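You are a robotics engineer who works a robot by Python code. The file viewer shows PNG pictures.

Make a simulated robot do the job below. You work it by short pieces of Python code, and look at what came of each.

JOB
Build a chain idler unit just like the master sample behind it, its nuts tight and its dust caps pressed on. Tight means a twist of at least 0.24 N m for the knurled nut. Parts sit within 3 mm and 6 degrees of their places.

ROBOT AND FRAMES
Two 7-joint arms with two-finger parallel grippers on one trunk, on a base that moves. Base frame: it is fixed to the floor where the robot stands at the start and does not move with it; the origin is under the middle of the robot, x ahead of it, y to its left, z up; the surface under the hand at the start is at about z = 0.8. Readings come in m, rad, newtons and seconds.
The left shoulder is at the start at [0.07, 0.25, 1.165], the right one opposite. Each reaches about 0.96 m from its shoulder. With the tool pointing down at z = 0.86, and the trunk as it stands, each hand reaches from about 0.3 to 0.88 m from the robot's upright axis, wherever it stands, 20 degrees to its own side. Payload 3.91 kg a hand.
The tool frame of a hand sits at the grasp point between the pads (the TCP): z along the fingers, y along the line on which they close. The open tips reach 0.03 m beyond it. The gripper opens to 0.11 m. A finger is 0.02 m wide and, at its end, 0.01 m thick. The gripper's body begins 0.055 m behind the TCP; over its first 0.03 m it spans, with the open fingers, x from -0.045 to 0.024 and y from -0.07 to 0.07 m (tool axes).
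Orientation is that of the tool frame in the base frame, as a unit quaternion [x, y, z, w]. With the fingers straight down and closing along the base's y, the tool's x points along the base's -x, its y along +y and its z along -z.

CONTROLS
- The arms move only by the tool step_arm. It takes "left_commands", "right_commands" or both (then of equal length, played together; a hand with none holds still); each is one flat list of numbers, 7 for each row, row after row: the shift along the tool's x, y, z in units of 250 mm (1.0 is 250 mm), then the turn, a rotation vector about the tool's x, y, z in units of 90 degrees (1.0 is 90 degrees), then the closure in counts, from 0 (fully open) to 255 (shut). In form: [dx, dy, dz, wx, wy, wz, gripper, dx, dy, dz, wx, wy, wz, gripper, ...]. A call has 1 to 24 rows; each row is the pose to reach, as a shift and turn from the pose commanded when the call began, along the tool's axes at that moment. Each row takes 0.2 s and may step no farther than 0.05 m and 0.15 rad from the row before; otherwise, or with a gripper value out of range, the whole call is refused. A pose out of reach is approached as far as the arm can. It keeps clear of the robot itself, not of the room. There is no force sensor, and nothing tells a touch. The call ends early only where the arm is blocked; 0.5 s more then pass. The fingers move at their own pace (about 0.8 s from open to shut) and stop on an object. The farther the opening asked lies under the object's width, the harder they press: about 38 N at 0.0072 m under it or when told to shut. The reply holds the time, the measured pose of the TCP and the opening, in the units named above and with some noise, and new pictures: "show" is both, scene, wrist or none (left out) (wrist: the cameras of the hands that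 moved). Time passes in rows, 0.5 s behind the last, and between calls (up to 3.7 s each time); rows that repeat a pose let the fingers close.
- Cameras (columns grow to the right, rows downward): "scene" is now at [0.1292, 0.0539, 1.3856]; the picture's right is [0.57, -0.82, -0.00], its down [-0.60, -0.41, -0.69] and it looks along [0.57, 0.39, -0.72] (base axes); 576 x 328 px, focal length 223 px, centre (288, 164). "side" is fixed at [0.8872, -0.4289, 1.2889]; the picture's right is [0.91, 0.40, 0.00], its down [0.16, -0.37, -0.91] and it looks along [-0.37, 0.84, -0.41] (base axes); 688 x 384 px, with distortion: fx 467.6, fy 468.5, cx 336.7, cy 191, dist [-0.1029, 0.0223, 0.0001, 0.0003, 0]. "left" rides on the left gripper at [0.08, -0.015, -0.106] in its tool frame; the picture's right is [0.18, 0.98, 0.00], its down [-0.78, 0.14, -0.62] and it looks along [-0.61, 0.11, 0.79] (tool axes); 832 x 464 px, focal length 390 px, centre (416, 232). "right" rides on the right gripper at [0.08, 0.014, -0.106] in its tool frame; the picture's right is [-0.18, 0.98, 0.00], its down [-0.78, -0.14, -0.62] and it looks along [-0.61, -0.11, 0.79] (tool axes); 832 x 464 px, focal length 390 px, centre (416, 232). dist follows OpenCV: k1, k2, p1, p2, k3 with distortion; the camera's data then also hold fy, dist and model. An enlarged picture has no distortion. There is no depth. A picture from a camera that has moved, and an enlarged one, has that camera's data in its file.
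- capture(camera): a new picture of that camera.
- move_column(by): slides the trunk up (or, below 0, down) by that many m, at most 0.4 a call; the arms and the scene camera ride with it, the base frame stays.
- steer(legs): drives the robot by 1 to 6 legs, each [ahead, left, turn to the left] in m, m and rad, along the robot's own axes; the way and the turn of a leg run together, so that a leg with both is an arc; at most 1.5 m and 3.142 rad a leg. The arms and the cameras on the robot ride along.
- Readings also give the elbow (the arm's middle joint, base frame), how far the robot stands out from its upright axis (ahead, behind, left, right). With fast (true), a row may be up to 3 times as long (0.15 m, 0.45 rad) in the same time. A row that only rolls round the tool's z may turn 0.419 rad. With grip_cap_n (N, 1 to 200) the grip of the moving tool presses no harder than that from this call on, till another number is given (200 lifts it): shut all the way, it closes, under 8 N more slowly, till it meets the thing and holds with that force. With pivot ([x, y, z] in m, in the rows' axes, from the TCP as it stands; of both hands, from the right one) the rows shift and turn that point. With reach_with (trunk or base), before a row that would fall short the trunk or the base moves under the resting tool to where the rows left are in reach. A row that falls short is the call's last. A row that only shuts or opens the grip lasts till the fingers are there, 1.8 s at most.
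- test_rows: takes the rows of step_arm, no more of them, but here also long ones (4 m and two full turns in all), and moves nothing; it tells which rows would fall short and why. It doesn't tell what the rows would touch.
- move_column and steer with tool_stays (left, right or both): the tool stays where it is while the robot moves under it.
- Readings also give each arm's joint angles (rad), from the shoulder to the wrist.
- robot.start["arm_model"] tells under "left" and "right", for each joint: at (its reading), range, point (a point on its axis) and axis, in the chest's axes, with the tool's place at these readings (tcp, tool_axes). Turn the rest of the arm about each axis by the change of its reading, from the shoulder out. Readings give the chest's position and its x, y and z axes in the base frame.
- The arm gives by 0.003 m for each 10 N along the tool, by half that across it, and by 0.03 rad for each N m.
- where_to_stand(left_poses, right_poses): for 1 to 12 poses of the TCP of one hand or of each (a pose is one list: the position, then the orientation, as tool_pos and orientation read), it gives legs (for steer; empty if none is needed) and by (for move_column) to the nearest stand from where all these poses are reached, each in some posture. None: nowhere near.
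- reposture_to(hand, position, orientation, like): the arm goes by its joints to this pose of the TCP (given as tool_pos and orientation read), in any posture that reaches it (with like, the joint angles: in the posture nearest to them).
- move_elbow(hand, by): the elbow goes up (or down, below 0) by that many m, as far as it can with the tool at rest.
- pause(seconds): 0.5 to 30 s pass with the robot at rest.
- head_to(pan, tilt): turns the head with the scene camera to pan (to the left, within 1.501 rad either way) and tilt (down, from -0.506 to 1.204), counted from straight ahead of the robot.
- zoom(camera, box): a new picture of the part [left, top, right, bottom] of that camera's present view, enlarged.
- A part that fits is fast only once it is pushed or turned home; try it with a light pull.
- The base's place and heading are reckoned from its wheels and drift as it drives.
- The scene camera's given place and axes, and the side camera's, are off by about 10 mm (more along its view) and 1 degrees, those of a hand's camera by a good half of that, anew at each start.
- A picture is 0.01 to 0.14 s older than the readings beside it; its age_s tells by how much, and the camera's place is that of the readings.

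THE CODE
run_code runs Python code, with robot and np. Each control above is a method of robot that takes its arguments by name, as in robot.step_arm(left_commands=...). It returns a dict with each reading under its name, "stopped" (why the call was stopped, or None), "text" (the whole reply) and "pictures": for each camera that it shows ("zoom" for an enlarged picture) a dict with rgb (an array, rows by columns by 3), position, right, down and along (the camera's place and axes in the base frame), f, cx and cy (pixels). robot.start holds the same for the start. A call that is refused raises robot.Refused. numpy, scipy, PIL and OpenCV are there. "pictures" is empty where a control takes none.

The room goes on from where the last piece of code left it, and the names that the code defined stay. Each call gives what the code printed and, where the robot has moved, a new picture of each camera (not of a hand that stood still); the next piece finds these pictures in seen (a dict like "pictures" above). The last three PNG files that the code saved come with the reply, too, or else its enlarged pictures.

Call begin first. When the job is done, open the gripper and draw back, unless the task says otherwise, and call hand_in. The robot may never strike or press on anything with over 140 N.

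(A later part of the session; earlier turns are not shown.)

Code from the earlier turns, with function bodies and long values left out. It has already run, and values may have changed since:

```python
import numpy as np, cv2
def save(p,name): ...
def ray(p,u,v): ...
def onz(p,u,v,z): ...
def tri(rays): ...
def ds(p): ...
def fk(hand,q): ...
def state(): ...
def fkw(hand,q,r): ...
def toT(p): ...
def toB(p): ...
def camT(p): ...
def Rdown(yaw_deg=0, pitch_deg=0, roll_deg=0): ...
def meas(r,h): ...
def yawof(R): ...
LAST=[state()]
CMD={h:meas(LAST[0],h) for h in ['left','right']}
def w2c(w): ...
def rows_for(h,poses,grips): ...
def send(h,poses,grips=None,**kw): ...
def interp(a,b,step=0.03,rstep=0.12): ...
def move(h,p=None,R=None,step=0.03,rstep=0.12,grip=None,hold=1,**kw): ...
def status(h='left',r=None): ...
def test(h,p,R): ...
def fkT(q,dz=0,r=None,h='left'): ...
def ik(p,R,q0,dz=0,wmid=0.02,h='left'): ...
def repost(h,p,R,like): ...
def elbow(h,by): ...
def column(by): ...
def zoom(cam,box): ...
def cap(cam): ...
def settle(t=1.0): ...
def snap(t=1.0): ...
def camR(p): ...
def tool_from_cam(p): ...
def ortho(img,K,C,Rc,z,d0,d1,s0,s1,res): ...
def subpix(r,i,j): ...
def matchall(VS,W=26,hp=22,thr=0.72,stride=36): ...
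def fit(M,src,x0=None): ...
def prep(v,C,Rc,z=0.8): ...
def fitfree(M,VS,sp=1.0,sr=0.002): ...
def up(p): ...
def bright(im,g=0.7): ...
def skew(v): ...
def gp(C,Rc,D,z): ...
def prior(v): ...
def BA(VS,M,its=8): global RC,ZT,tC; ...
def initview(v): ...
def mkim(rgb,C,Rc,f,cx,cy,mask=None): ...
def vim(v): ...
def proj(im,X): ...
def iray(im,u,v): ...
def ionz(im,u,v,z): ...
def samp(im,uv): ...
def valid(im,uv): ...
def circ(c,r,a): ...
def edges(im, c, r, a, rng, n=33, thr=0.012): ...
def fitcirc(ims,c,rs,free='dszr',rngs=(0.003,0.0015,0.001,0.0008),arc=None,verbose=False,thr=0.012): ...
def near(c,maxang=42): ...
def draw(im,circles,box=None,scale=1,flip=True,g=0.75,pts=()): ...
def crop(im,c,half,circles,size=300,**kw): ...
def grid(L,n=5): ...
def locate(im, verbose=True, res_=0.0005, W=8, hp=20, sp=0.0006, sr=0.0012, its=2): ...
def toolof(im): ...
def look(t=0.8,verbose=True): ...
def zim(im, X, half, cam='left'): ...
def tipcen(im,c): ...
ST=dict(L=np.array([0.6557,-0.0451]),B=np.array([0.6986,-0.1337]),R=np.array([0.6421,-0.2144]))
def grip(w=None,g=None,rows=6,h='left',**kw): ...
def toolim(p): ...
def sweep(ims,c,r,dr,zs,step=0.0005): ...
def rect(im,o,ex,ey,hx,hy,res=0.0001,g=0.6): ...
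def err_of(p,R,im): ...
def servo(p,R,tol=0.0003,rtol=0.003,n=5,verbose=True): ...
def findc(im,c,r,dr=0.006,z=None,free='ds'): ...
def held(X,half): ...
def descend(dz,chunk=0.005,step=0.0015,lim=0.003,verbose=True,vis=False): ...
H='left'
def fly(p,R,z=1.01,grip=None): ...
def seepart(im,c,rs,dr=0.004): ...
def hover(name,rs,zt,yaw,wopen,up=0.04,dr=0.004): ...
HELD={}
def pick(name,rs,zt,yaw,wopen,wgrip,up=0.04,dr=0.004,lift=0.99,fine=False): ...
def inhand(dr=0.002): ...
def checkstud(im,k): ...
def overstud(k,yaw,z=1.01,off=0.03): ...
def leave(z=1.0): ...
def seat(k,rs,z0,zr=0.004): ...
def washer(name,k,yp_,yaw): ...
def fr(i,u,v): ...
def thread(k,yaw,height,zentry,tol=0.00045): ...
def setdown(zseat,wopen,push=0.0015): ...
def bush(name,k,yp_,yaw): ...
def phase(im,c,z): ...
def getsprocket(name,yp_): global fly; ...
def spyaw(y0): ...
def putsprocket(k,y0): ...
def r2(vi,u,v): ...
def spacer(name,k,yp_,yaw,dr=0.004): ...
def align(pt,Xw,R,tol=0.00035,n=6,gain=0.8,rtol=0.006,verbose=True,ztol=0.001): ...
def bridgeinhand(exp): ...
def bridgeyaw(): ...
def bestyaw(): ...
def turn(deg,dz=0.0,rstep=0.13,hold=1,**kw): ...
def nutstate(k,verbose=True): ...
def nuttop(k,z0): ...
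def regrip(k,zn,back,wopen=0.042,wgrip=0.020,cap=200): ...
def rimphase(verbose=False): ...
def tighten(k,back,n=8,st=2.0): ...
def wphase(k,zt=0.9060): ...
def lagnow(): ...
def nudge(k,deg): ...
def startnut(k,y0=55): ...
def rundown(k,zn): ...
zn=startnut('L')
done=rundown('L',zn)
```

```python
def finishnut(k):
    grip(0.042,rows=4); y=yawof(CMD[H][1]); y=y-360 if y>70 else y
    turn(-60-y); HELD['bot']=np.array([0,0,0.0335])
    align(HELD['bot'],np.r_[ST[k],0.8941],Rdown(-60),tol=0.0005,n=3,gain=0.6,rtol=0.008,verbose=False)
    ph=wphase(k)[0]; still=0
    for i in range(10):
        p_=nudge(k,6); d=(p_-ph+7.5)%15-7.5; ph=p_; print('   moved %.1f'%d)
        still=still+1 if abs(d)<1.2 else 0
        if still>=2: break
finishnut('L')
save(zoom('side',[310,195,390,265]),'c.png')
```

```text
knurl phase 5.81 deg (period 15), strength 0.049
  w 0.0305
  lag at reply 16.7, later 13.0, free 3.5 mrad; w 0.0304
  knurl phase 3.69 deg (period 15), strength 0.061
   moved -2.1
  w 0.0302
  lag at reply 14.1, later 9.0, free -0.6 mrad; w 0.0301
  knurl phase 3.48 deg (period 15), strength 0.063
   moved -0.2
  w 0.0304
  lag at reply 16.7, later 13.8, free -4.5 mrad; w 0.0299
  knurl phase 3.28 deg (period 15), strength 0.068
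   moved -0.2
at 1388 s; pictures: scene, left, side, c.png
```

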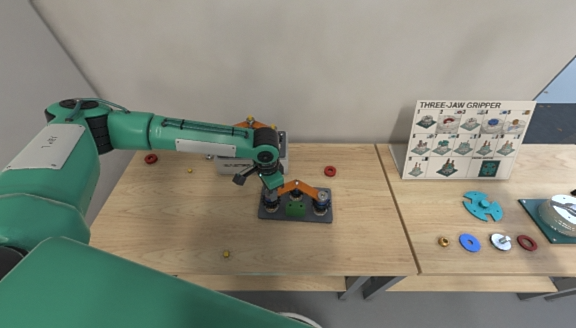

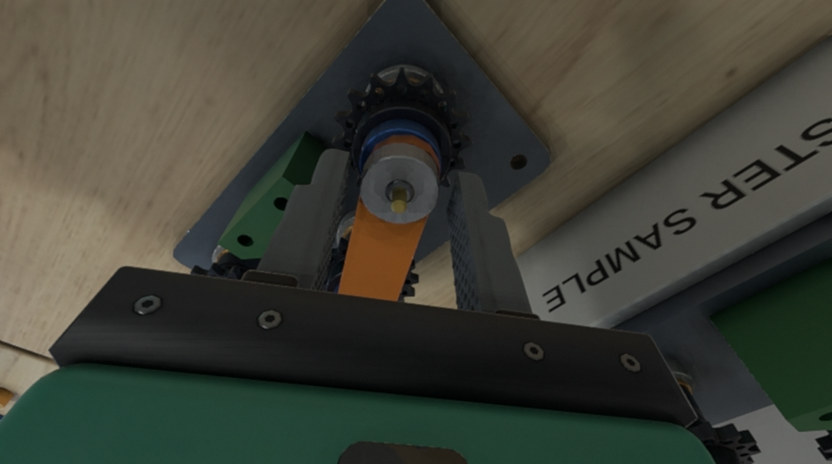

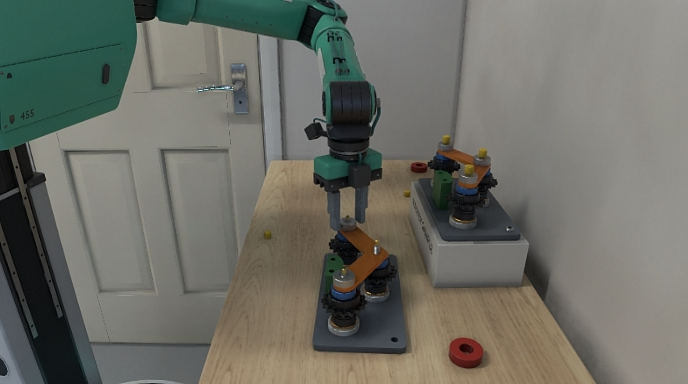

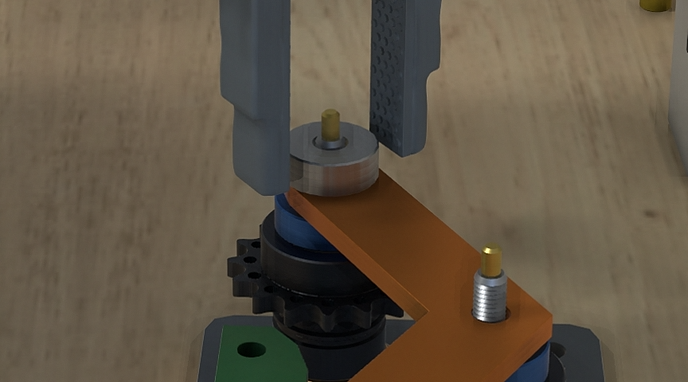

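```python
leave(1.02)
move(H,[0.70,0.28,1.02],Rdown(-70),step=0.035,grip=w2c(0.05))
print(test(H,[0.906,0.232,0.8335],Rdown(-88))['text'])
move(H,[0.88,0.30,1.02],Rdown(-88),step=0.03); status()
im=look()
move(H,[0.906,0.26,0.95],step=0.02); status(); im=look(); save(im['v']['full'],'a.png')
save(zoom('scene',[160,110,290,184]),'b.png')
```

```text
every row is in reach
left pos [0.8794 0.3002 1.0197] yaw -87.9 err mm [-0.59  0.17 -0.3 ] deg [ 0.16 -0.03  0.05] w 0.05 elb [0.533 0.428 1.276] q [ 1.38  1.16 -1.54  1.26  1.54 -1.4  -1.12]
  locate n 607 med 0.09 dC [-0.31 -0.55 -0.1 ] dR [-0.2  0.7  0.8]
left pos [0.9044 0.2602 0.9504] yaw -87.9 err mm [-1.58  0.21  0.4 ] deg [ 0.16 -0.03  0.05] w 0.05 elb [0.567 0.385 1.244] q [ 1.28  1.01 -1.54  1.12  1.52 -1.3  -1.12]
  locate n 300 med 0.11 dC [ 0.4  -0.08  0.21] dR [-1.4  0.3  0.9]
at 1398 s; pictures: scene, left, side, a.png, b.png
```

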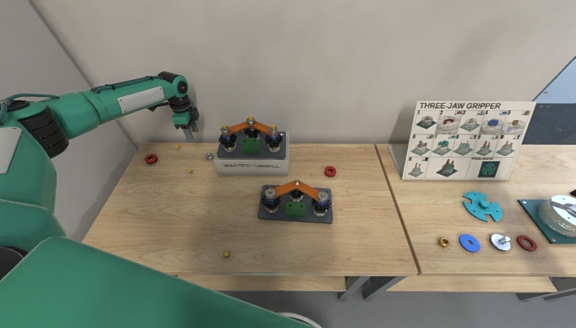

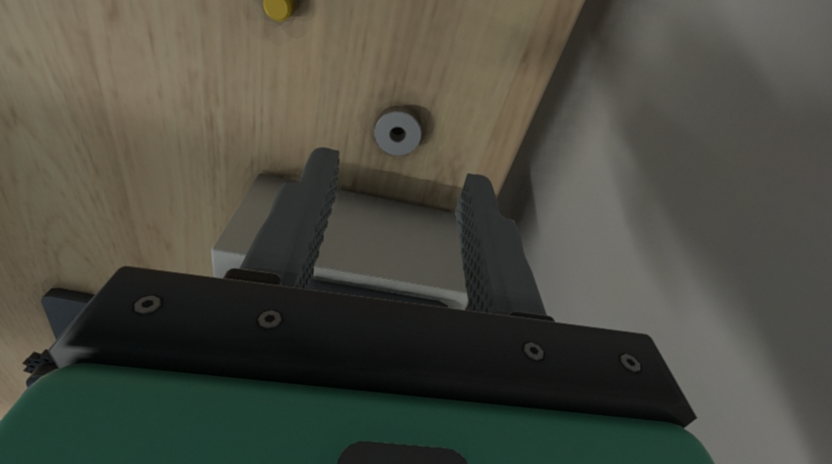

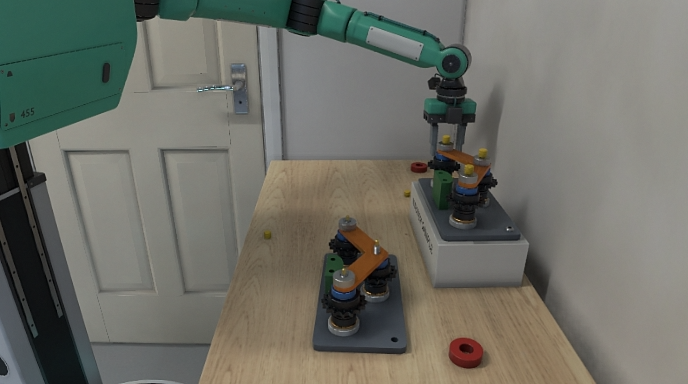

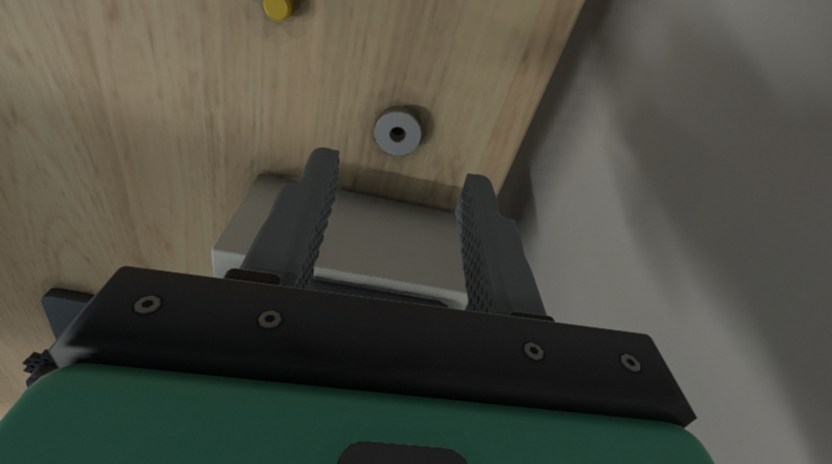

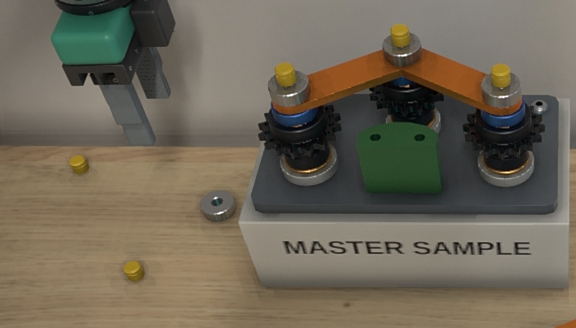

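```python
e1,e2,e3=ionz(im,2*400,2*201,0.8004),ionz(im,2*400,2*281,0.890),ionz(im,2*214,2*251,0.890); print(e1,e2,e3)
assert max(e1[1],e2[1])<0.178
f0=fly; fly=lambda p,R,z=None,grip=None: move(H,p,R,step=0.015,grip=grip)
try: pick('n3',[0.0159,0.0054],0.8335,-89,0.050,0.020,lift=1.02,fine=True)
finally: fly=f0
move(H,[0.88,0.30,1.02],step=0.03,hold=0); move(H,[0.70,0.26,1.02],Rdown(-40),step=0.035,hold=0); move(H,[0.67,0.0,1.02],Rdown(20),step=0.035); status()
```

```text
[0.9197 0.1721 0.8004] [0.9222 0.1726 0.89  ] [0.8125 0.1721 0.89  ]
left pos [0.9049 0.2319 0.8728] yaw -89.0 err mm [-1.15 -0.16 -0.7 ] deg [0.19 0.12 0.03] w 0.05 elb [0.58  0.355 1.206] q [ 1.17  0.9  -1.56  1.    1.52 -1.18 -1.13]
  locate n 128 med 0.1 dC [ 0.13 -0.43  0.4 ] dR [-0.4  0.3 -0.3]
  part at [0.9059 0.232  0.8117] shift mm [-0.07 -0.03  0.  ] res 0.10098279792317144 n 143
  align n=84 err mm [ 0.6   1.13 -0.45] mrad [-3.2 -2.9 -1.6]
  align n=87 err mm [-0.47 -0.13  0.38] mrad [-4.  -2.9 -2.4]
  align n=69 err mm [-0.43 -0.04  0.31] mrad [ 4.2 -3.3 -2.7]
  align n=87 err mm [-0.01 -0.31 -0.24] mrad [ 3.4  4.4 -2. ]
  part at [0.9059 0.2321 0.8117] shift mm [0.01 0.05 0.  ] res 0.09488490654284464 n 144
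  gripped w 0.031 tcp [0.9068 0.2322 0.8342]
  in hand [-0.7876 -0.0357 22.4673] expected [-0.0745  0.     22.4673] res 0.07107788842262334 n 132 | free z [-1.2603  0.0264 23.2064] w 0.031
left pos [ 0.6693 -0.0017  1.0187] yaw 19.9 err mm [-0.7  -1.69 -1.3 ] deg [-0.13 -0.22 -0.14] w 0.031 elb [0.583 0.357 1.243] q [ 1.32  0.94 -1.54  2.03  1.36 -1.48  1.75]
at 1418 s; pictures: scene, left, side, a.png, b.png
```

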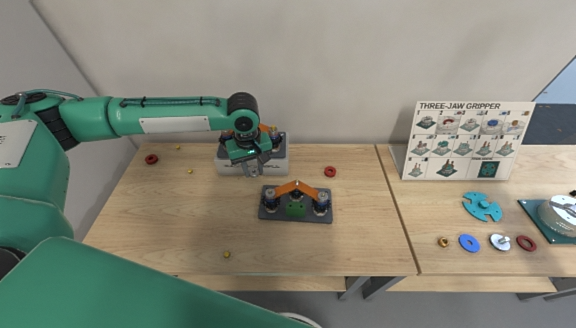

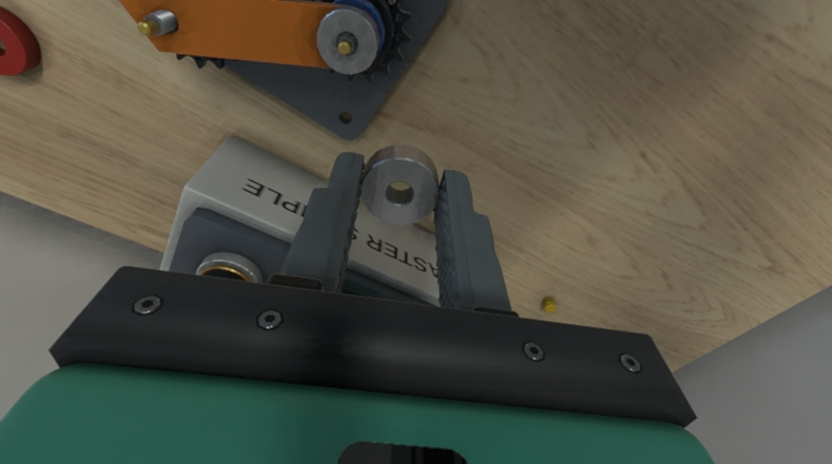

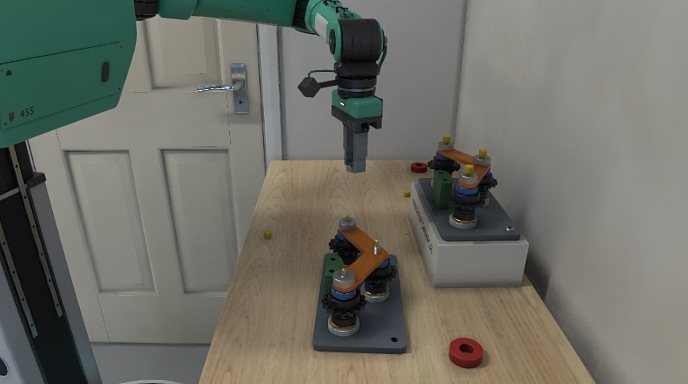

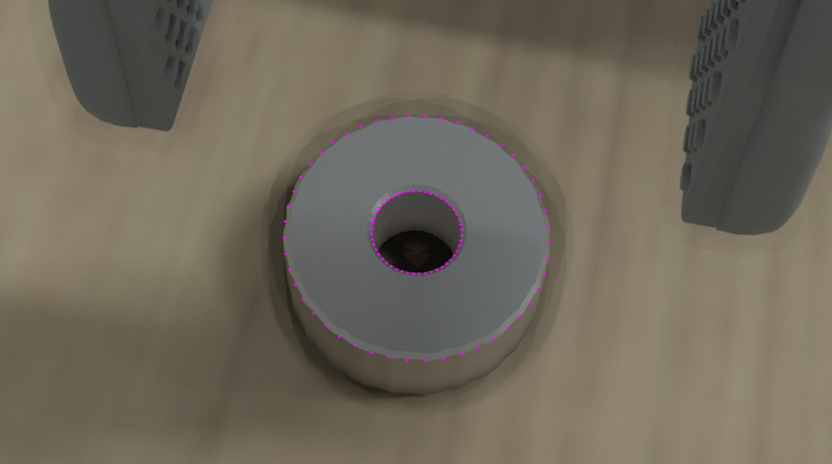

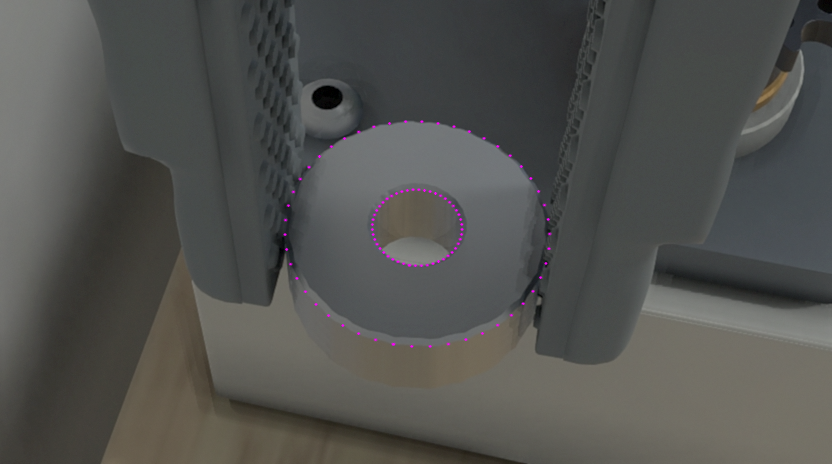

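```python
zn=startnut('B'); status()
save(zoom('side',[335,215,415,285]),'c.png')
```

```text
locate n 379 med 0.08 dC [-0.46  0.98  0.28] dR [1.1 0.4 1. ]
  plate check [('tipB', [0.12, 0.12])]
  in hand [-0.8084  0.0058 22.4673] expected [-0.7876 -0.0357 22.4673] res 0.08624683116972842 n 141 | free z [-1.2944  0.0775 23.2099] w 0.031
  align n=393 err mm [-0.51  0.31  0.71] mrad [ 1.  -1.2  2. ]
  down [(np.float64(0.9496), [0.7, 0.5, 0.3]), (np.float64(0.9455), [0.0, 0.0, 1.2])]
  align n=381 err mm [-0.42  0.18 -1.74] mrad [-2.6  1.   1.8]
  align n=362 err mm [-0.17 -0.73 -0.75] mrad [-2.1  0.8  1.8]
  align n=378 err mm [0.18 0.45 0.27] mrad [-1.9  0.8  1.9]
  align n=380 err mm [-0.29 -0.22  0.34] mrad [-2.5  0.9  1.9]
  CONTACT [(np.float64(0.9425), [-0.2, -0.0, 0.0]), (np.float64(0.9411), [-0.6, 0.1, 0.1]), (np.float64(0.939), [-0.2, 0.6, -0.5]), (np.float64(0.938), [0.4, 0.3, 0.0]), (np.float64(0.9356), [-0.1, -0.0, -0.9]), (np.float64(0.9356), [-0.1, 0.0, 0.6]), (np.float64(0.9356), [-0.2, 0.0, 2.1])]
  yaw 54.9 n 350 under 0.9017 lag z 2.1 off [-0.   0.1] cmd off [0.2 0.1] rot lag [-1.7  1.5 -2.1] q7 2.4 w 0.0309
  yaw -35.1 n 165 under 0.9014 lag z 2.2 off [0.  0.1] cmd off [0.2 0.1] rot lag [ 3.4  0.4 -1.9] q7 0.853 w 0.0309
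  yaw -125.1 n 352 under 0.9010 lag z 2.2 off [ 0.1 -0. ] cmd off [0.2 0.1] rot lag [-1.9 -1.4 -1.7] q7 -0.705 w 0.0309
  yaw 145.0 n 326 under 0.9006 lag z 2.1 off [0. 0.] cmd off [0.2 0.1] rot lag [-2.4 -0.7  0. ] q7 -2.262 w 0.0309
left pos [ 0.6989 -0.1339  0.9346] yaw 145.0 err mm [-0.6   0.15  2.26] deg [-0.06 -0.07  0.04] w 0.0309 elb [0.65  0.215 1.258] q [ 1.45  0.53 -1.89  1.68  1.42 -1.21 -2.26]
at 1449 s; pictures: scene, left, side, b.png, c.png
```

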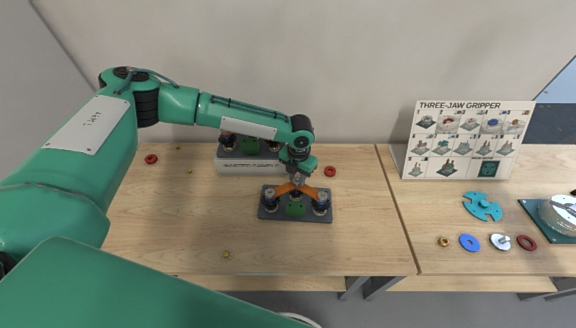

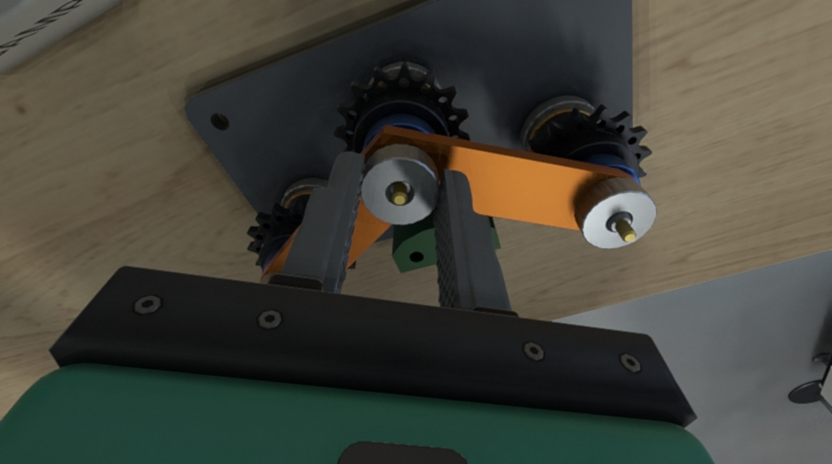

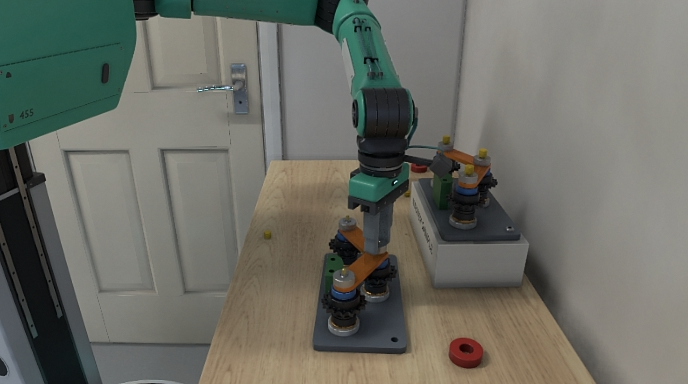

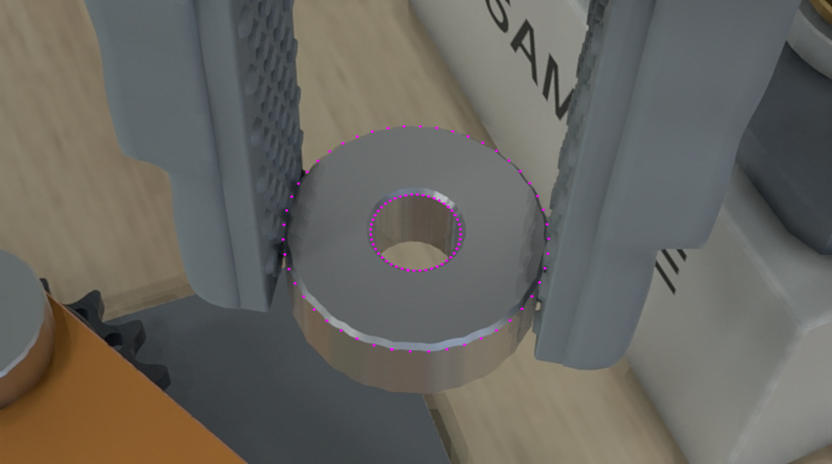

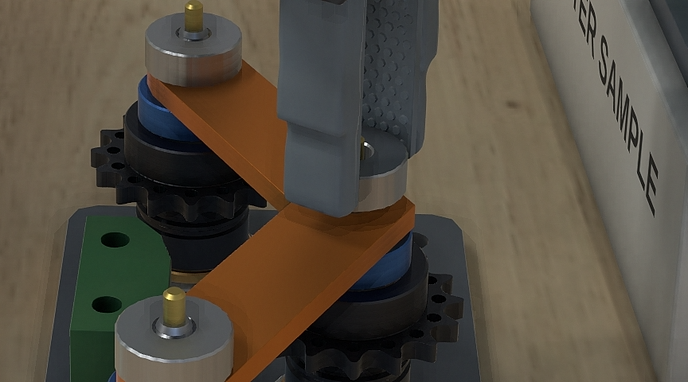

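```python
done=rundown('B',zn); print(done)
print('seen',nuttop('B',0.9055))
```

```text
yaw 54.8 n 342 under 0.9006 lag z 0.0 off [-0.  0.] cmd off [0.5 0.2] rot lag [-1.7  2.9 -3.1] q7 2.4 w 0.0306
  yaw -35.4 n 176 under 0.9002 lag z 0.0 off [-0.1  0.1] cmd off [0.5 0.2] rot lag [ 5.4  3.9 -6.3] q7 0.845 w 0.0304
  yaw -125.2 n 352 under 0.8998 lag z -0.0 off [0.1 0. ] cmd off [0.5 0.2] rot lag [ 1.1 -1.4 -3.8] q7 -0.703 w 0.0304
  yaw 144.7 n 314 under 0.8995 lag z -0.0 off [0.1 0.1] cmd off [0.5 0.2] rot lag [-0.9  5.8 -5.8] q7 -2.265 w 0.0302
underside 0.8994677790903978 seen 0.8992380901178276
  yaw 55.0 n 323 under 0.8995 lag z -0.0 off [ 0. -0.] cmd off [ 0.3 -0.3] rot lag [ 6.  -0.2 -0.9] q7 2.402 w 0.0305
  yaw -34.9 n 175 under 0.8991 lag z 0.0 off [0.2 0.1] cmd off [ 0.3 -0.3] rot lag [5.5 4.2 1.2] q7 0.855 w 0.0304
  yaw -125.1 n 355 under 0.8987 lag z -0.0 off [0.1 0.1] cmd off [ 0.3 -0.3] rot lag [ 4.7 -0.5 -1.6] q7 -0.7 w 0.0304
  yaw 145.0 n 305 under 0.8983 lag z -0.0 off [0.1 0.1] cmd off [ 0.3 -0.3] rot lag [1.1 2.9 0.4] q7 -2.253 w 0.0304
underside 0.8983349006952628 seen 0.8979700361039089
  yaw 55.0 n 324 under 0.8983 lag z -0.1 off [ 0. -0.] cmd off [0.2 0. ] rot lag [2.9 2.1 1.2] q7 2.409 w 0.0302
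  yaw -35.3 n 168 under 0.8980 lag z -0.1 off [-0.   0.2] cmd off [0.2 0. ] rot lag [-0.2  1.6 -3.9] q7 0.85 w 0.0305
  yaw -125.1 n 329 under 0.8976 lag z -0.1 off [0.1 0.2] cmd off [0.2 0. ] rot lag [ 5.9  2.9 -0.6] q7 -0.7 w 0.0305
  yaw 144.7 n 299 under 0.8972 lag z -0.0 off [0.1 0. ] cmd off [0.2 0. ] rot lag [ 0.5  0.6 -3. ] q7 -2.258 w 0.0305
underside 0.897248164608219 seen 0.8969445921227155
  yaw 54.7 n 335 under 0.8972 lag z 0.0 off [ 0. -0.] cmd off [ 0.1 -0. ] rot lag [ 5.   0.9 -3.9] q7 2.405 w 0.0301
  yaw -35.3 n 160 under 0.8969 lag z 0.1 off [-0.1 -0. ] cmd off [ 0.1 -0. ] rot lag [ 1.7 -4.6 -2.9] q7 0.855 w 0.0301
  yaw -125.4 n 340 under 0.8965 lag z 0.0 off [0.1 0.1] cmd off [ 0.1 -0. ] rot lag [-0.9  0.3 -5.5] q7 -0.702 w 0.0301
  yaw 145.0 n 290 under 0.8962 lag z 0.1 off [0.1 0. ] cmd off [ 0.1 -0. ] rot lag [ 1.8 -1.3  2. ] q7 -2.246 w 0.0301
underside 0.8961635509366653 seen 0.895808771594451
  yaw 54.9 n 329 under 0.8962 lag z 0.2 off [-0.  0.] cmd off [0.6 0.1] rot lag [4.6 4.6 0.6] q7 2.41 w 0.0302
  yaw -35.3 n 161 under 0.8958 lag z 0.2 off [-0.   0.1] cmd off [0.6 0.1] rot lag [ 3.   2.4 -3.7] q7 0.857 w 0.0302
  yaw -125.3 n 345 under 0.8954 lag z 0.1 off [0.2 0.2] cmd off [0.6 0.1] rot lag [ 2.2 -0.2 -2.9] q7 -0.7 w 0.0302
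  yaw 144.5 n 289 under 0.8951 lag z 0.2 off [ 0.2 -0.1] cmd off [0.6 0.1] rot lag [-1.8  2.7 -8. ] q7 -2.262 w 0.0302
underside 0.8950545603727516 seen 0.8944807147473487
  yaw 54.9 n 326 under 0.8951 lag z -0.2 off [ 0. -0.] cmd off [ 0.2 -0.1] rot lag [-0.3  1.   0.5] q7 2.417 w 0.0302
  yaw -35.0 n 159 under 0.8947 lag z -0.2 off [-0.2 -0. ] cmd off [ 0.2 -0.1] rot lag [-0.2  4.2  1.3] q7 0.864 w 0.0302
  yaw -125.0 n 326 under 0.8944 lag z -0.2 off [0.1 0.1] cmd off [ 0.2 -0.1] rot lag [3.4 3.6 0.8] q7 -0.688 w 0.0302
  yaw -154.6 n 200 under 0.8943 lag z -0.1 off [-0.1 -0.1] cmd off [ 0.2 -0.1] rot lag [2.2 2.9 8.9] q7 -1.197 w 0.0302
  yaw 175.7 n 280 under 0.8943 lag z 0.0 off [0.3 0. ] cmd off [ 0.2 -0.1] rot lag [ 6.7 -0.5 13.7] q7 -1.71 w 0.0302
240
seen 0.893813126458138
at 1603 s; pictures: scene, left, side, b.png
```

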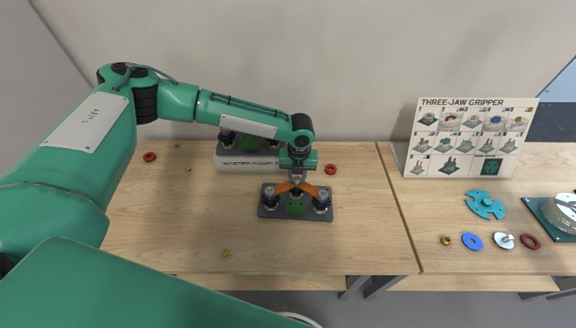

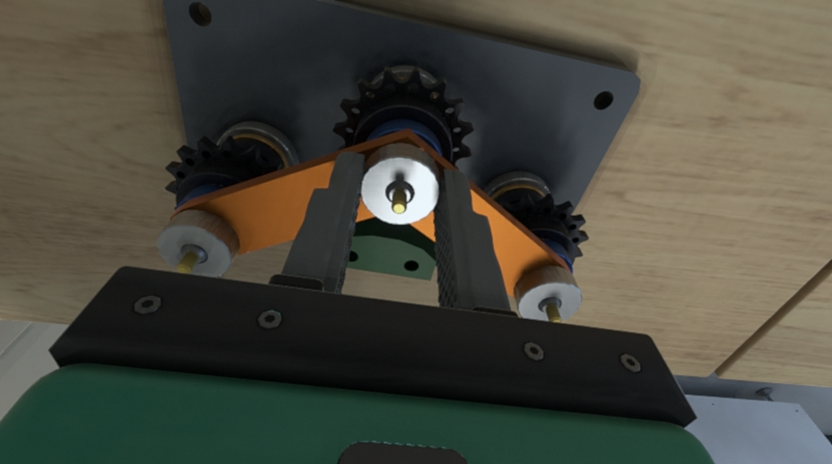

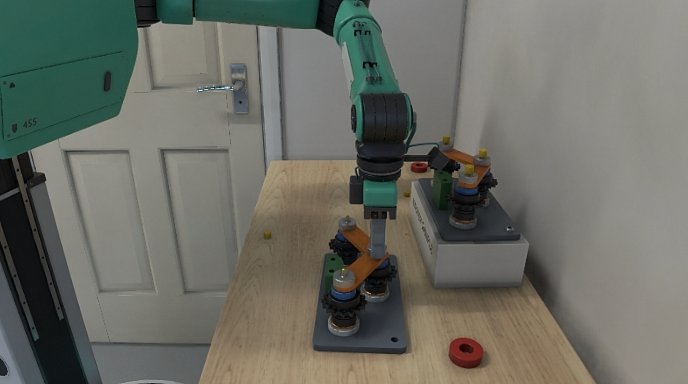

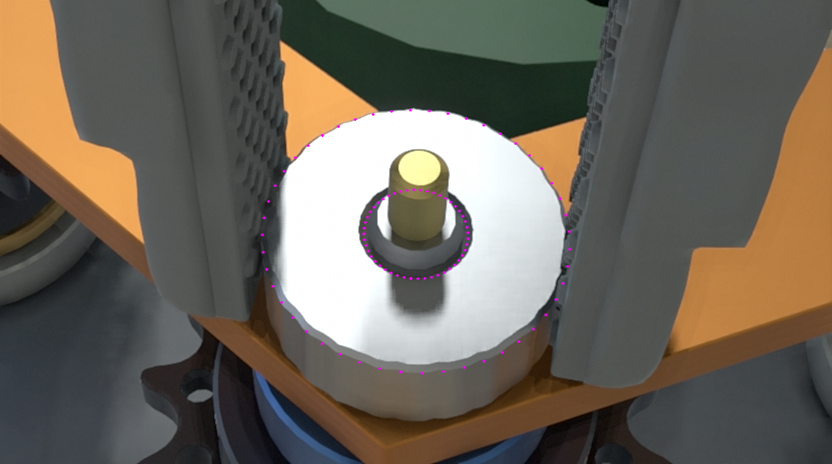

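```python
finishnut('B')
for k in 'RL':
    print('recheck',k)
    leave(0.975); move(H,np.r_[ST[k],0.975],Rdown(-60)); move(H,np.r_[ST[k],0.955]); 
    align([0,0,0.0335],np.r_[ST[k],0.9215],Rdown(-60),tol=0.001,n=2,verbose=False)
    move(H,CMD[H][0]-[0,0,0.0274],step=0.007)
    finishnut(k)
leave(1.0)
save(zoom('side',[300,205,410,305]),'c.png')
```

```text
knurl phase 6.74 deg (period 15), strength 0.059
  w 0.0303
  lag at reply 18.0, later 14.8, free -3.3 mrad; w 0.0305
  knurl phase 6.51 deg (period 15), strength 0.064
   moved -0.2
  w 0.0303
  lag at reply 16.1, later 13.2, free -5.3 mrad; w 0.0305
  knurl phase 5.62 deg (period 15), strength 0.066
   moved -0.9
recheck R
  knurl phase 7.23 deg (period 15), strength 0.052
  w 0.0302
  lag at reply 21.1, later 16.0, free -2.7 mrad; w 0.0305
  knurl phase 6.71 deg (period 15), strength 0.063
   moved -0.5
  w 0.0301
  lag at reply 24.9, later 18.7, free 0.2 mrad; w 0.0305
  knurl phase 6.21 deg (period 15), strength 0.061
   moved -0.5
recheck L
  knurl phase 3.11 deg (period 15), strength 0.062
  w 0.0303
  lag at reply 16.7, later 11.0, free 0.0 mrad; w 0.0302
  knurl phase 2.70 deg (period 15), strength 0.064
   moved -0.4
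  w 0.0301
  lag at reply 18.5, later 14.7, free -3.5 mrad; w 0.0302
  knurl phase 2.55 deg (period 15), strength 0.066
   moved -0.1
at 1670 s; pictures: scene, left, side, c.png
```

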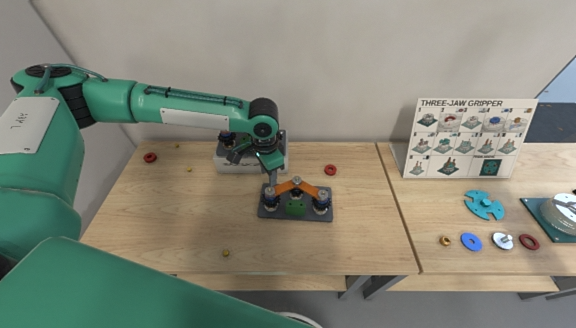

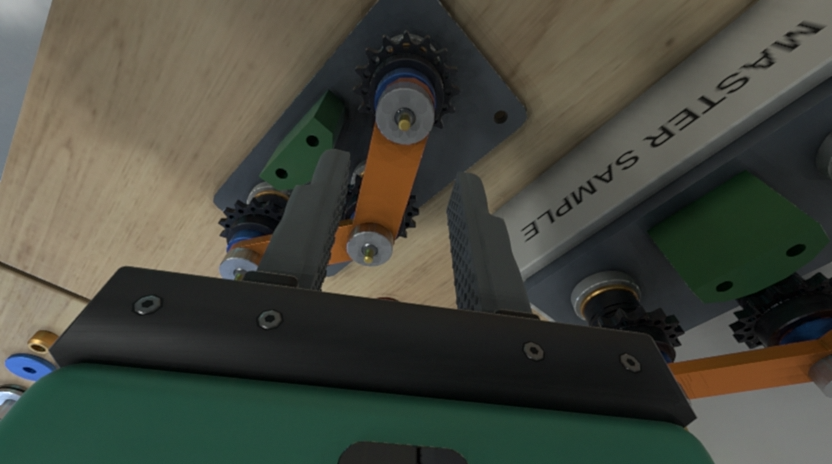

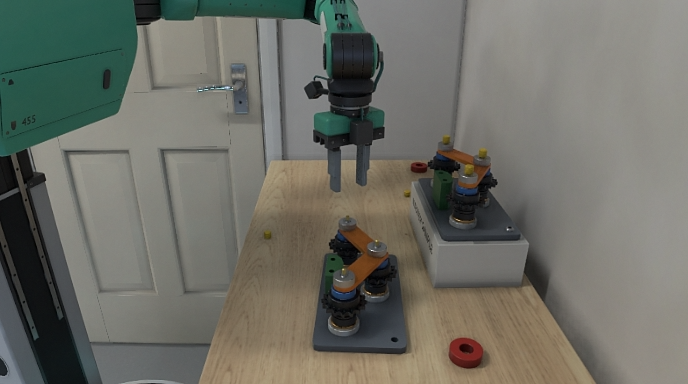

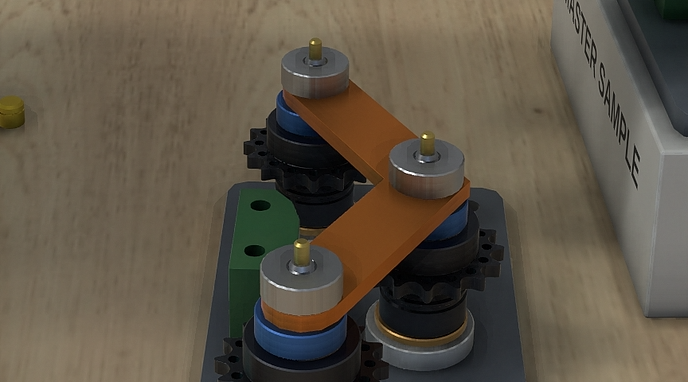

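```python
move(H,[0.58,0.05,1.0],Rdown(-15),grip=w2c(0.032))
pick('c1',[0.0074],0.8335,-15,0.032,0.004,lift=1.0,fine=True)
im=thread('R',-15,0.0122,0.9195,tol=0.0003); status()
save(zoom('side',[315,245,375,295]),'c.png')
```

```text
!! None .885]
right_elbow: [0.3301, -0.6498, 1.3093]
left joints allow a turn about the tool's z of: [4.363, -1.571]
trunk travel left (down, up): [-0.73, 0.21]
robot x, y, heading: [0.1408, -0.0213, 0.146]
stands out: [0.46, 0.29, 0.687, 0.718]
chest position: [0.1445, -0.0222, 1.2955]
chest axes: [[0.9889, 0.1484, -0.0027], [-0.1484, 0.9889, 0.0006], [0.0028, -0.0002, 1.0]]
head pan, tilt: [0.298, 0.85]
Traceback (most recent call last):
  File "code46", line 16, in hover
    fly([c[0],c[1],zt+up],R,grip=w2c(wopen)); status()
    ~~~^^^^^^^^^^^^^^^^^^^^^^^^^^^^^^^^^^^^^
  File "code46", line 6, in fly
    move(H,[p[0],p[1],max(z,p[2])],R,grip=grip,step=0.035,hold=0 if p[2]<z else 1)
    ~~~~^^^^^^^^^^^^^^^^^^^^^^^^^^^^^^^^^^^^^^^^^^^^^^^^^^^^^^^^^^^^^^^^^^^^^^^^^^
  File "code10", line 46, in move
    return send(h,ps,[GR[h] if grip is None else grip]*len(ps),**kw)
  File "code10", line 35, in send
    print('!!',r['stopped'],r['text'][-400:]); CMD[h]=meas(r,h); raise RuntimeError('stopped')
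                                                                 ^^^^^^^^^^^^^^^^^^^^^^^^^^^^^
RuntimeError: stopped
at 1674 s; pictures: scene, left, side
```

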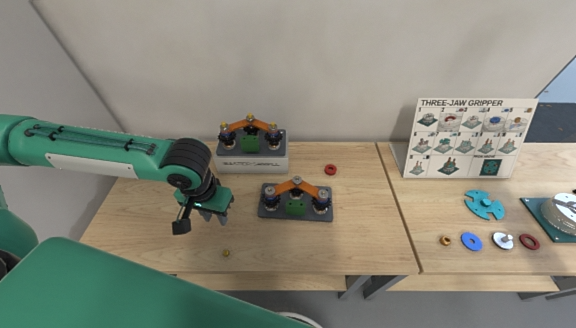

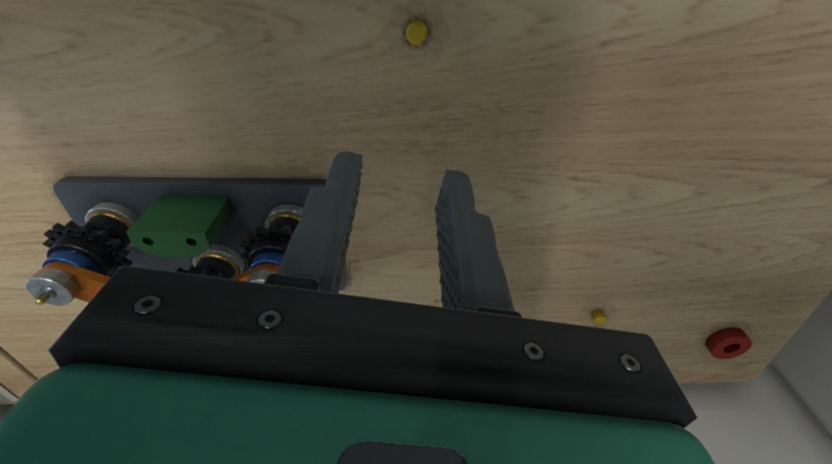

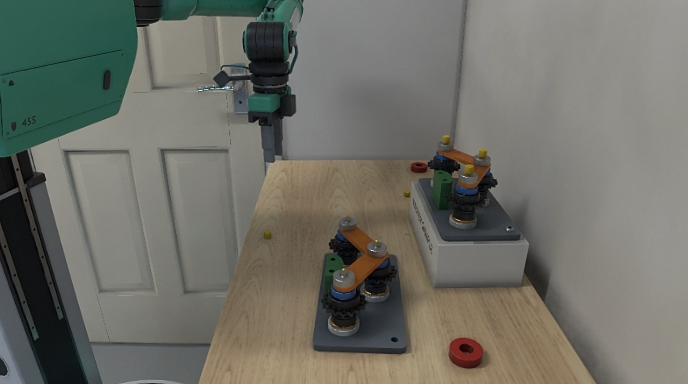

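```python
print([l for l in LAST[0]['text'].split('\n') if 'short' in l]); settle(); status()
print(test(H,[0.4934,0.0883,0.8335],Rdown(-15))['text'])
move(H,[CMD[H][0][0],CMD[H][0][1],0.92],Rdown(-15)); status()
def picklow(*a,**k):
    global fly
    f0=fly; fly=lambda p,R,z=None,grip=None: move(H,p,R,step=0.015,grip=grip)
    try: return pick(*a,**k)
    finally: fly=f0
picklow('c1',[0.0074],0.8335,-15,0.032,0.004,lift=0.90,fine=True)
move(H,[0.57,0.08,1.0],step=0.03)
im=thread('R',-15,0.0122,0.9195,tol=0.0003); status()
save(zoom('side',[315,245,375,295]),'c.png')
```

```text
['left hand out of reach, approached as far as the arm can: row 3 (row 3: joint 4 at its end (1 is at the shoulder); short by 0.023 m and 0.0 rad)']
left pos [0.5165 0.0804 1.0102] yaw -15.0 err mm [-0.36  0.17  0.3 ] deg [0. 0. 0.] w 0.0321 elb [0.511 0.442 1.268] q [ 1.44  1.22 -1.8   2.51  1.26 -1.4   1.36]
every row is in reach
left pos [0.514  0.0819 0.9195] yaw -14.9 err mm [-2.84  1.71 -0.5 ] deg [0.25 0.03 0.11] w 0.0321 elb [0.528 0.431 1.237] q [ 1.27  1.16 -1.92  2.4   1.   -1.26  1.4 ]
left pos [0.4928 0.0898 0.8743] yaw -14.9 err mm [-0.58  1.51  0.8 ] deg [ 0.11 -0.04  0.11] w 0.0321 elb [0.524 0.427 1.221] q [ 1.16  1.13 -1.99  2.36  0.84 -1.19  1.46]
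  locate n 159 med 0.07 dC [ 0.23 -0.54 -0.43] dR [ 1.2 -0.1 -0.8]
  part at [0.4936 0.0883 0.8126] shift mm [0.2  0.04 0.  ] res 0.0639038294441576 n 58
  align n=77 err mm [ 1.69 -0.32  0.09] mrad [-4.2  0.4 -0.5]
  align n=76 err mm [-0.2  -0.    0.04] mrad [-3.9 -1.  -0.2]
  part at [0.4936 0.0882 0.8126] shift mm [ 0.01 -0.07  0.  ] res 0.06331783369518604 n 59
  gripped w 0.0138 tcp [0.4937 0.0885 0.8332]
  in hand [ 0.2488  0.0117 20.5643] expected [ 0.0904  0.     20.5643] res 0.11098125242610998 n 71 | free z [ 0.928  -0.0944 19.3814] w 0.0138
  locate n 597 med 0.05 dC [-0.23 -0.02 -0.71] dR [1.6 0.6 0.3]
  plate check [('tipR', [0.08, 0.12]), ('h1', [0.36, -0.06]), ('h2', [-0.01, -0.15])]
  in hand [ 0.1745 -0.0246 20.5643] expected [ 0.2488  0.0117 20.5643] res 0.08743909597873964 n 71 | free z [ 1.0957 -0.1269 19.1074] w 0.0138
  align n=385 err mm [1.32 0.28 1.1 ] mrad [-2.5  3.7 -0.7]
  align n=382 err mm [1.09 0.6  0.69] mrad [-2.6  2.8 -0.6]
  align n=382 err mm [ 0.4  -0.21  0.59] mrad [-2.5  3.4 -0.7]
  align n=386 err mm [-0.27  0.06  0.48] mrad [-2.6  3.4 -0.7]
left pos [ 0.6423 -0.2149  0.9505] yaw -15.0 err mm [ 0.02 -0.25 -1.61] deg [ 0.03 -0.41 -0.  ] w 0.0138 elb [0.658 0.148 1.228] q [ 1.4   0.37 -1.75  1.7   1.38 -1.35  1.41]
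at 1698 s; pictures: scene, left, side, a.png, b.png, c.png
```

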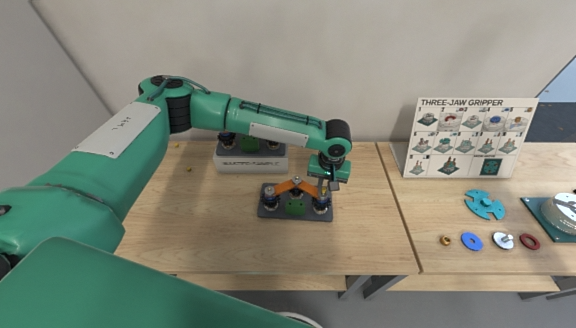

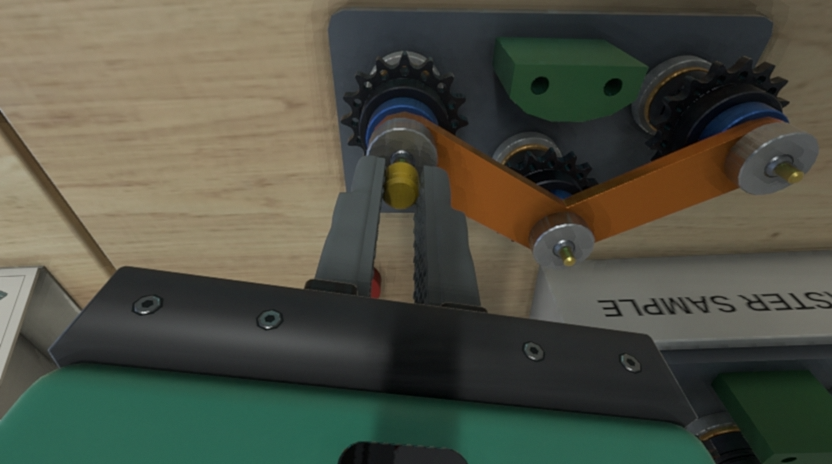

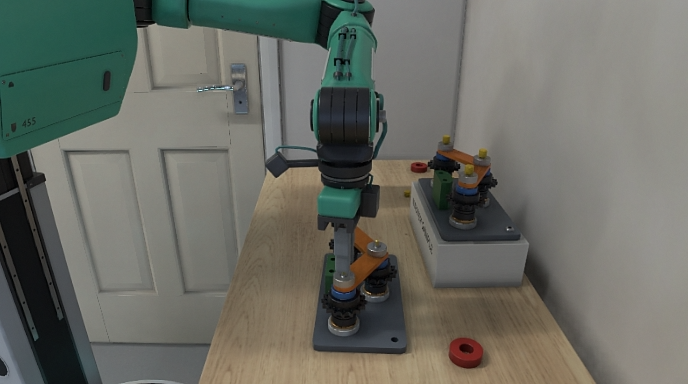

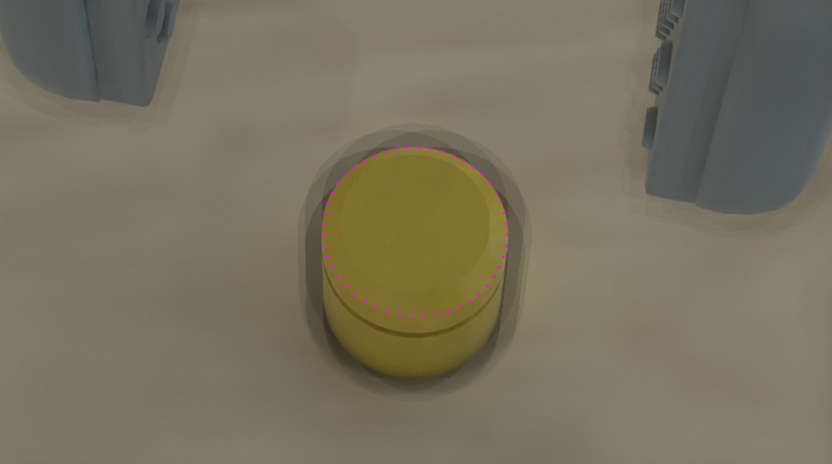

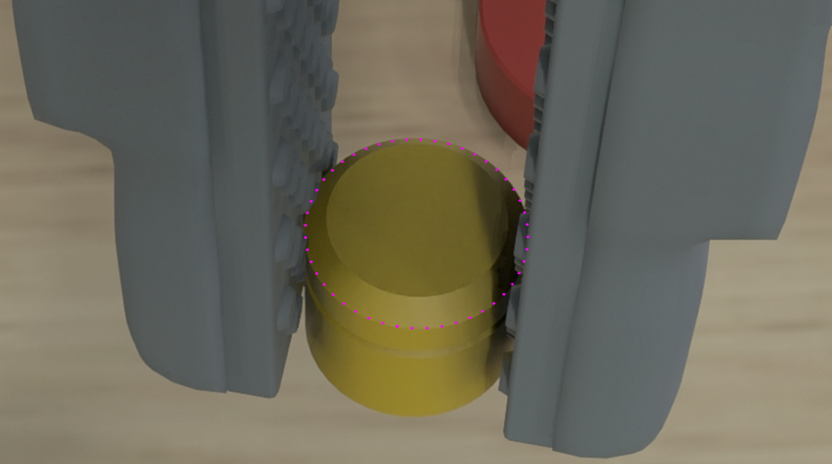

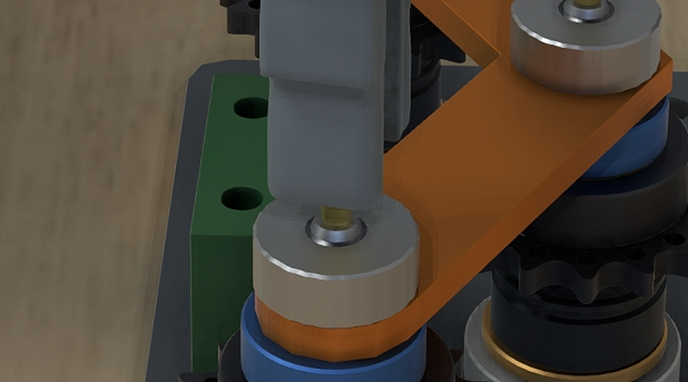

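```python
def capstate(k):
    im=look(0.5,verbose=False); p_,R_=toolof(im); b=p_+R_@HELD['bot']; bc=CMD[H][0]+CMD[H][1]@HELD['bot']
    print('  under %.4f lag %.1f'%(b[2],(b-bc)[2]*1000),'off',((b[:2]-ST[k])*1000).round(1),'w',LAST[0]['left_grip_width']); return b,(b-bc)[2]
def pushcap(k,maxlag,n=20,st=0.001):
    for i in range(n):
        move(H,CMD[H][0]-[0,0,st]); b,lag=capstate(k)
        if lag>maxlag: break
    return b,lag
b,lag=pushcap('R',0.0025)
inhand(); save(zoom('side',[315,245,375,295]),'c.png')
```

```text
under 0.9182 lag -0.1 off [ 0.  -0.2] w 0.0138
  under 0.9182 lag 0.9 off [ 0.  -0.2] w 0.0138
  under 0.9165 lag 0.1 off [0.6 0.5] w 0.0138
  under 0.9157 lag 0.3 off [0.5 0.1] w 0.0138
  under 0.9148 lag 0.5 off [ 0.7 -0. ] w 0.0138
  under 0.9139 lag 0.5 off [ 0.7 -0.1] w 0.0138
  under 0.9132 lag 0.9 off [ 0.6 -0.1] w 0.0138
  under 0.9116 lag 0.3 off [ 0.7 -0.1] w 0.0138
  under 0.9111 lag 0.8 off [ 0.6 -0.2] w 0.0138
  under 0.9102 lag 0.9 off [ 0.7 -0.1] w 0.0138
  under 0.9087 lag 0.4 off [ 0.7 -0. ] w 0.0138
  under 0.9082 lag 0.9 off [ 0.7 -0.1] w 0.0138
  under 0.9082 lag 1.9 off [ 0.7 -0.1] w 0.0138
  under 0.9081 lag 2.8 off [ 0.7 -0.2] w 0.0138
  in hand [ 0.1532 -0.0251 20.5643] expected [ 0.1745 -0.0246 20.5643] res 0.09463563943139762 n 69 | free z [ 1.1992 -0.1354 18.9159] w 0.0138
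at 1712 s; pictures: scene, left, side, b.png, c.png
```

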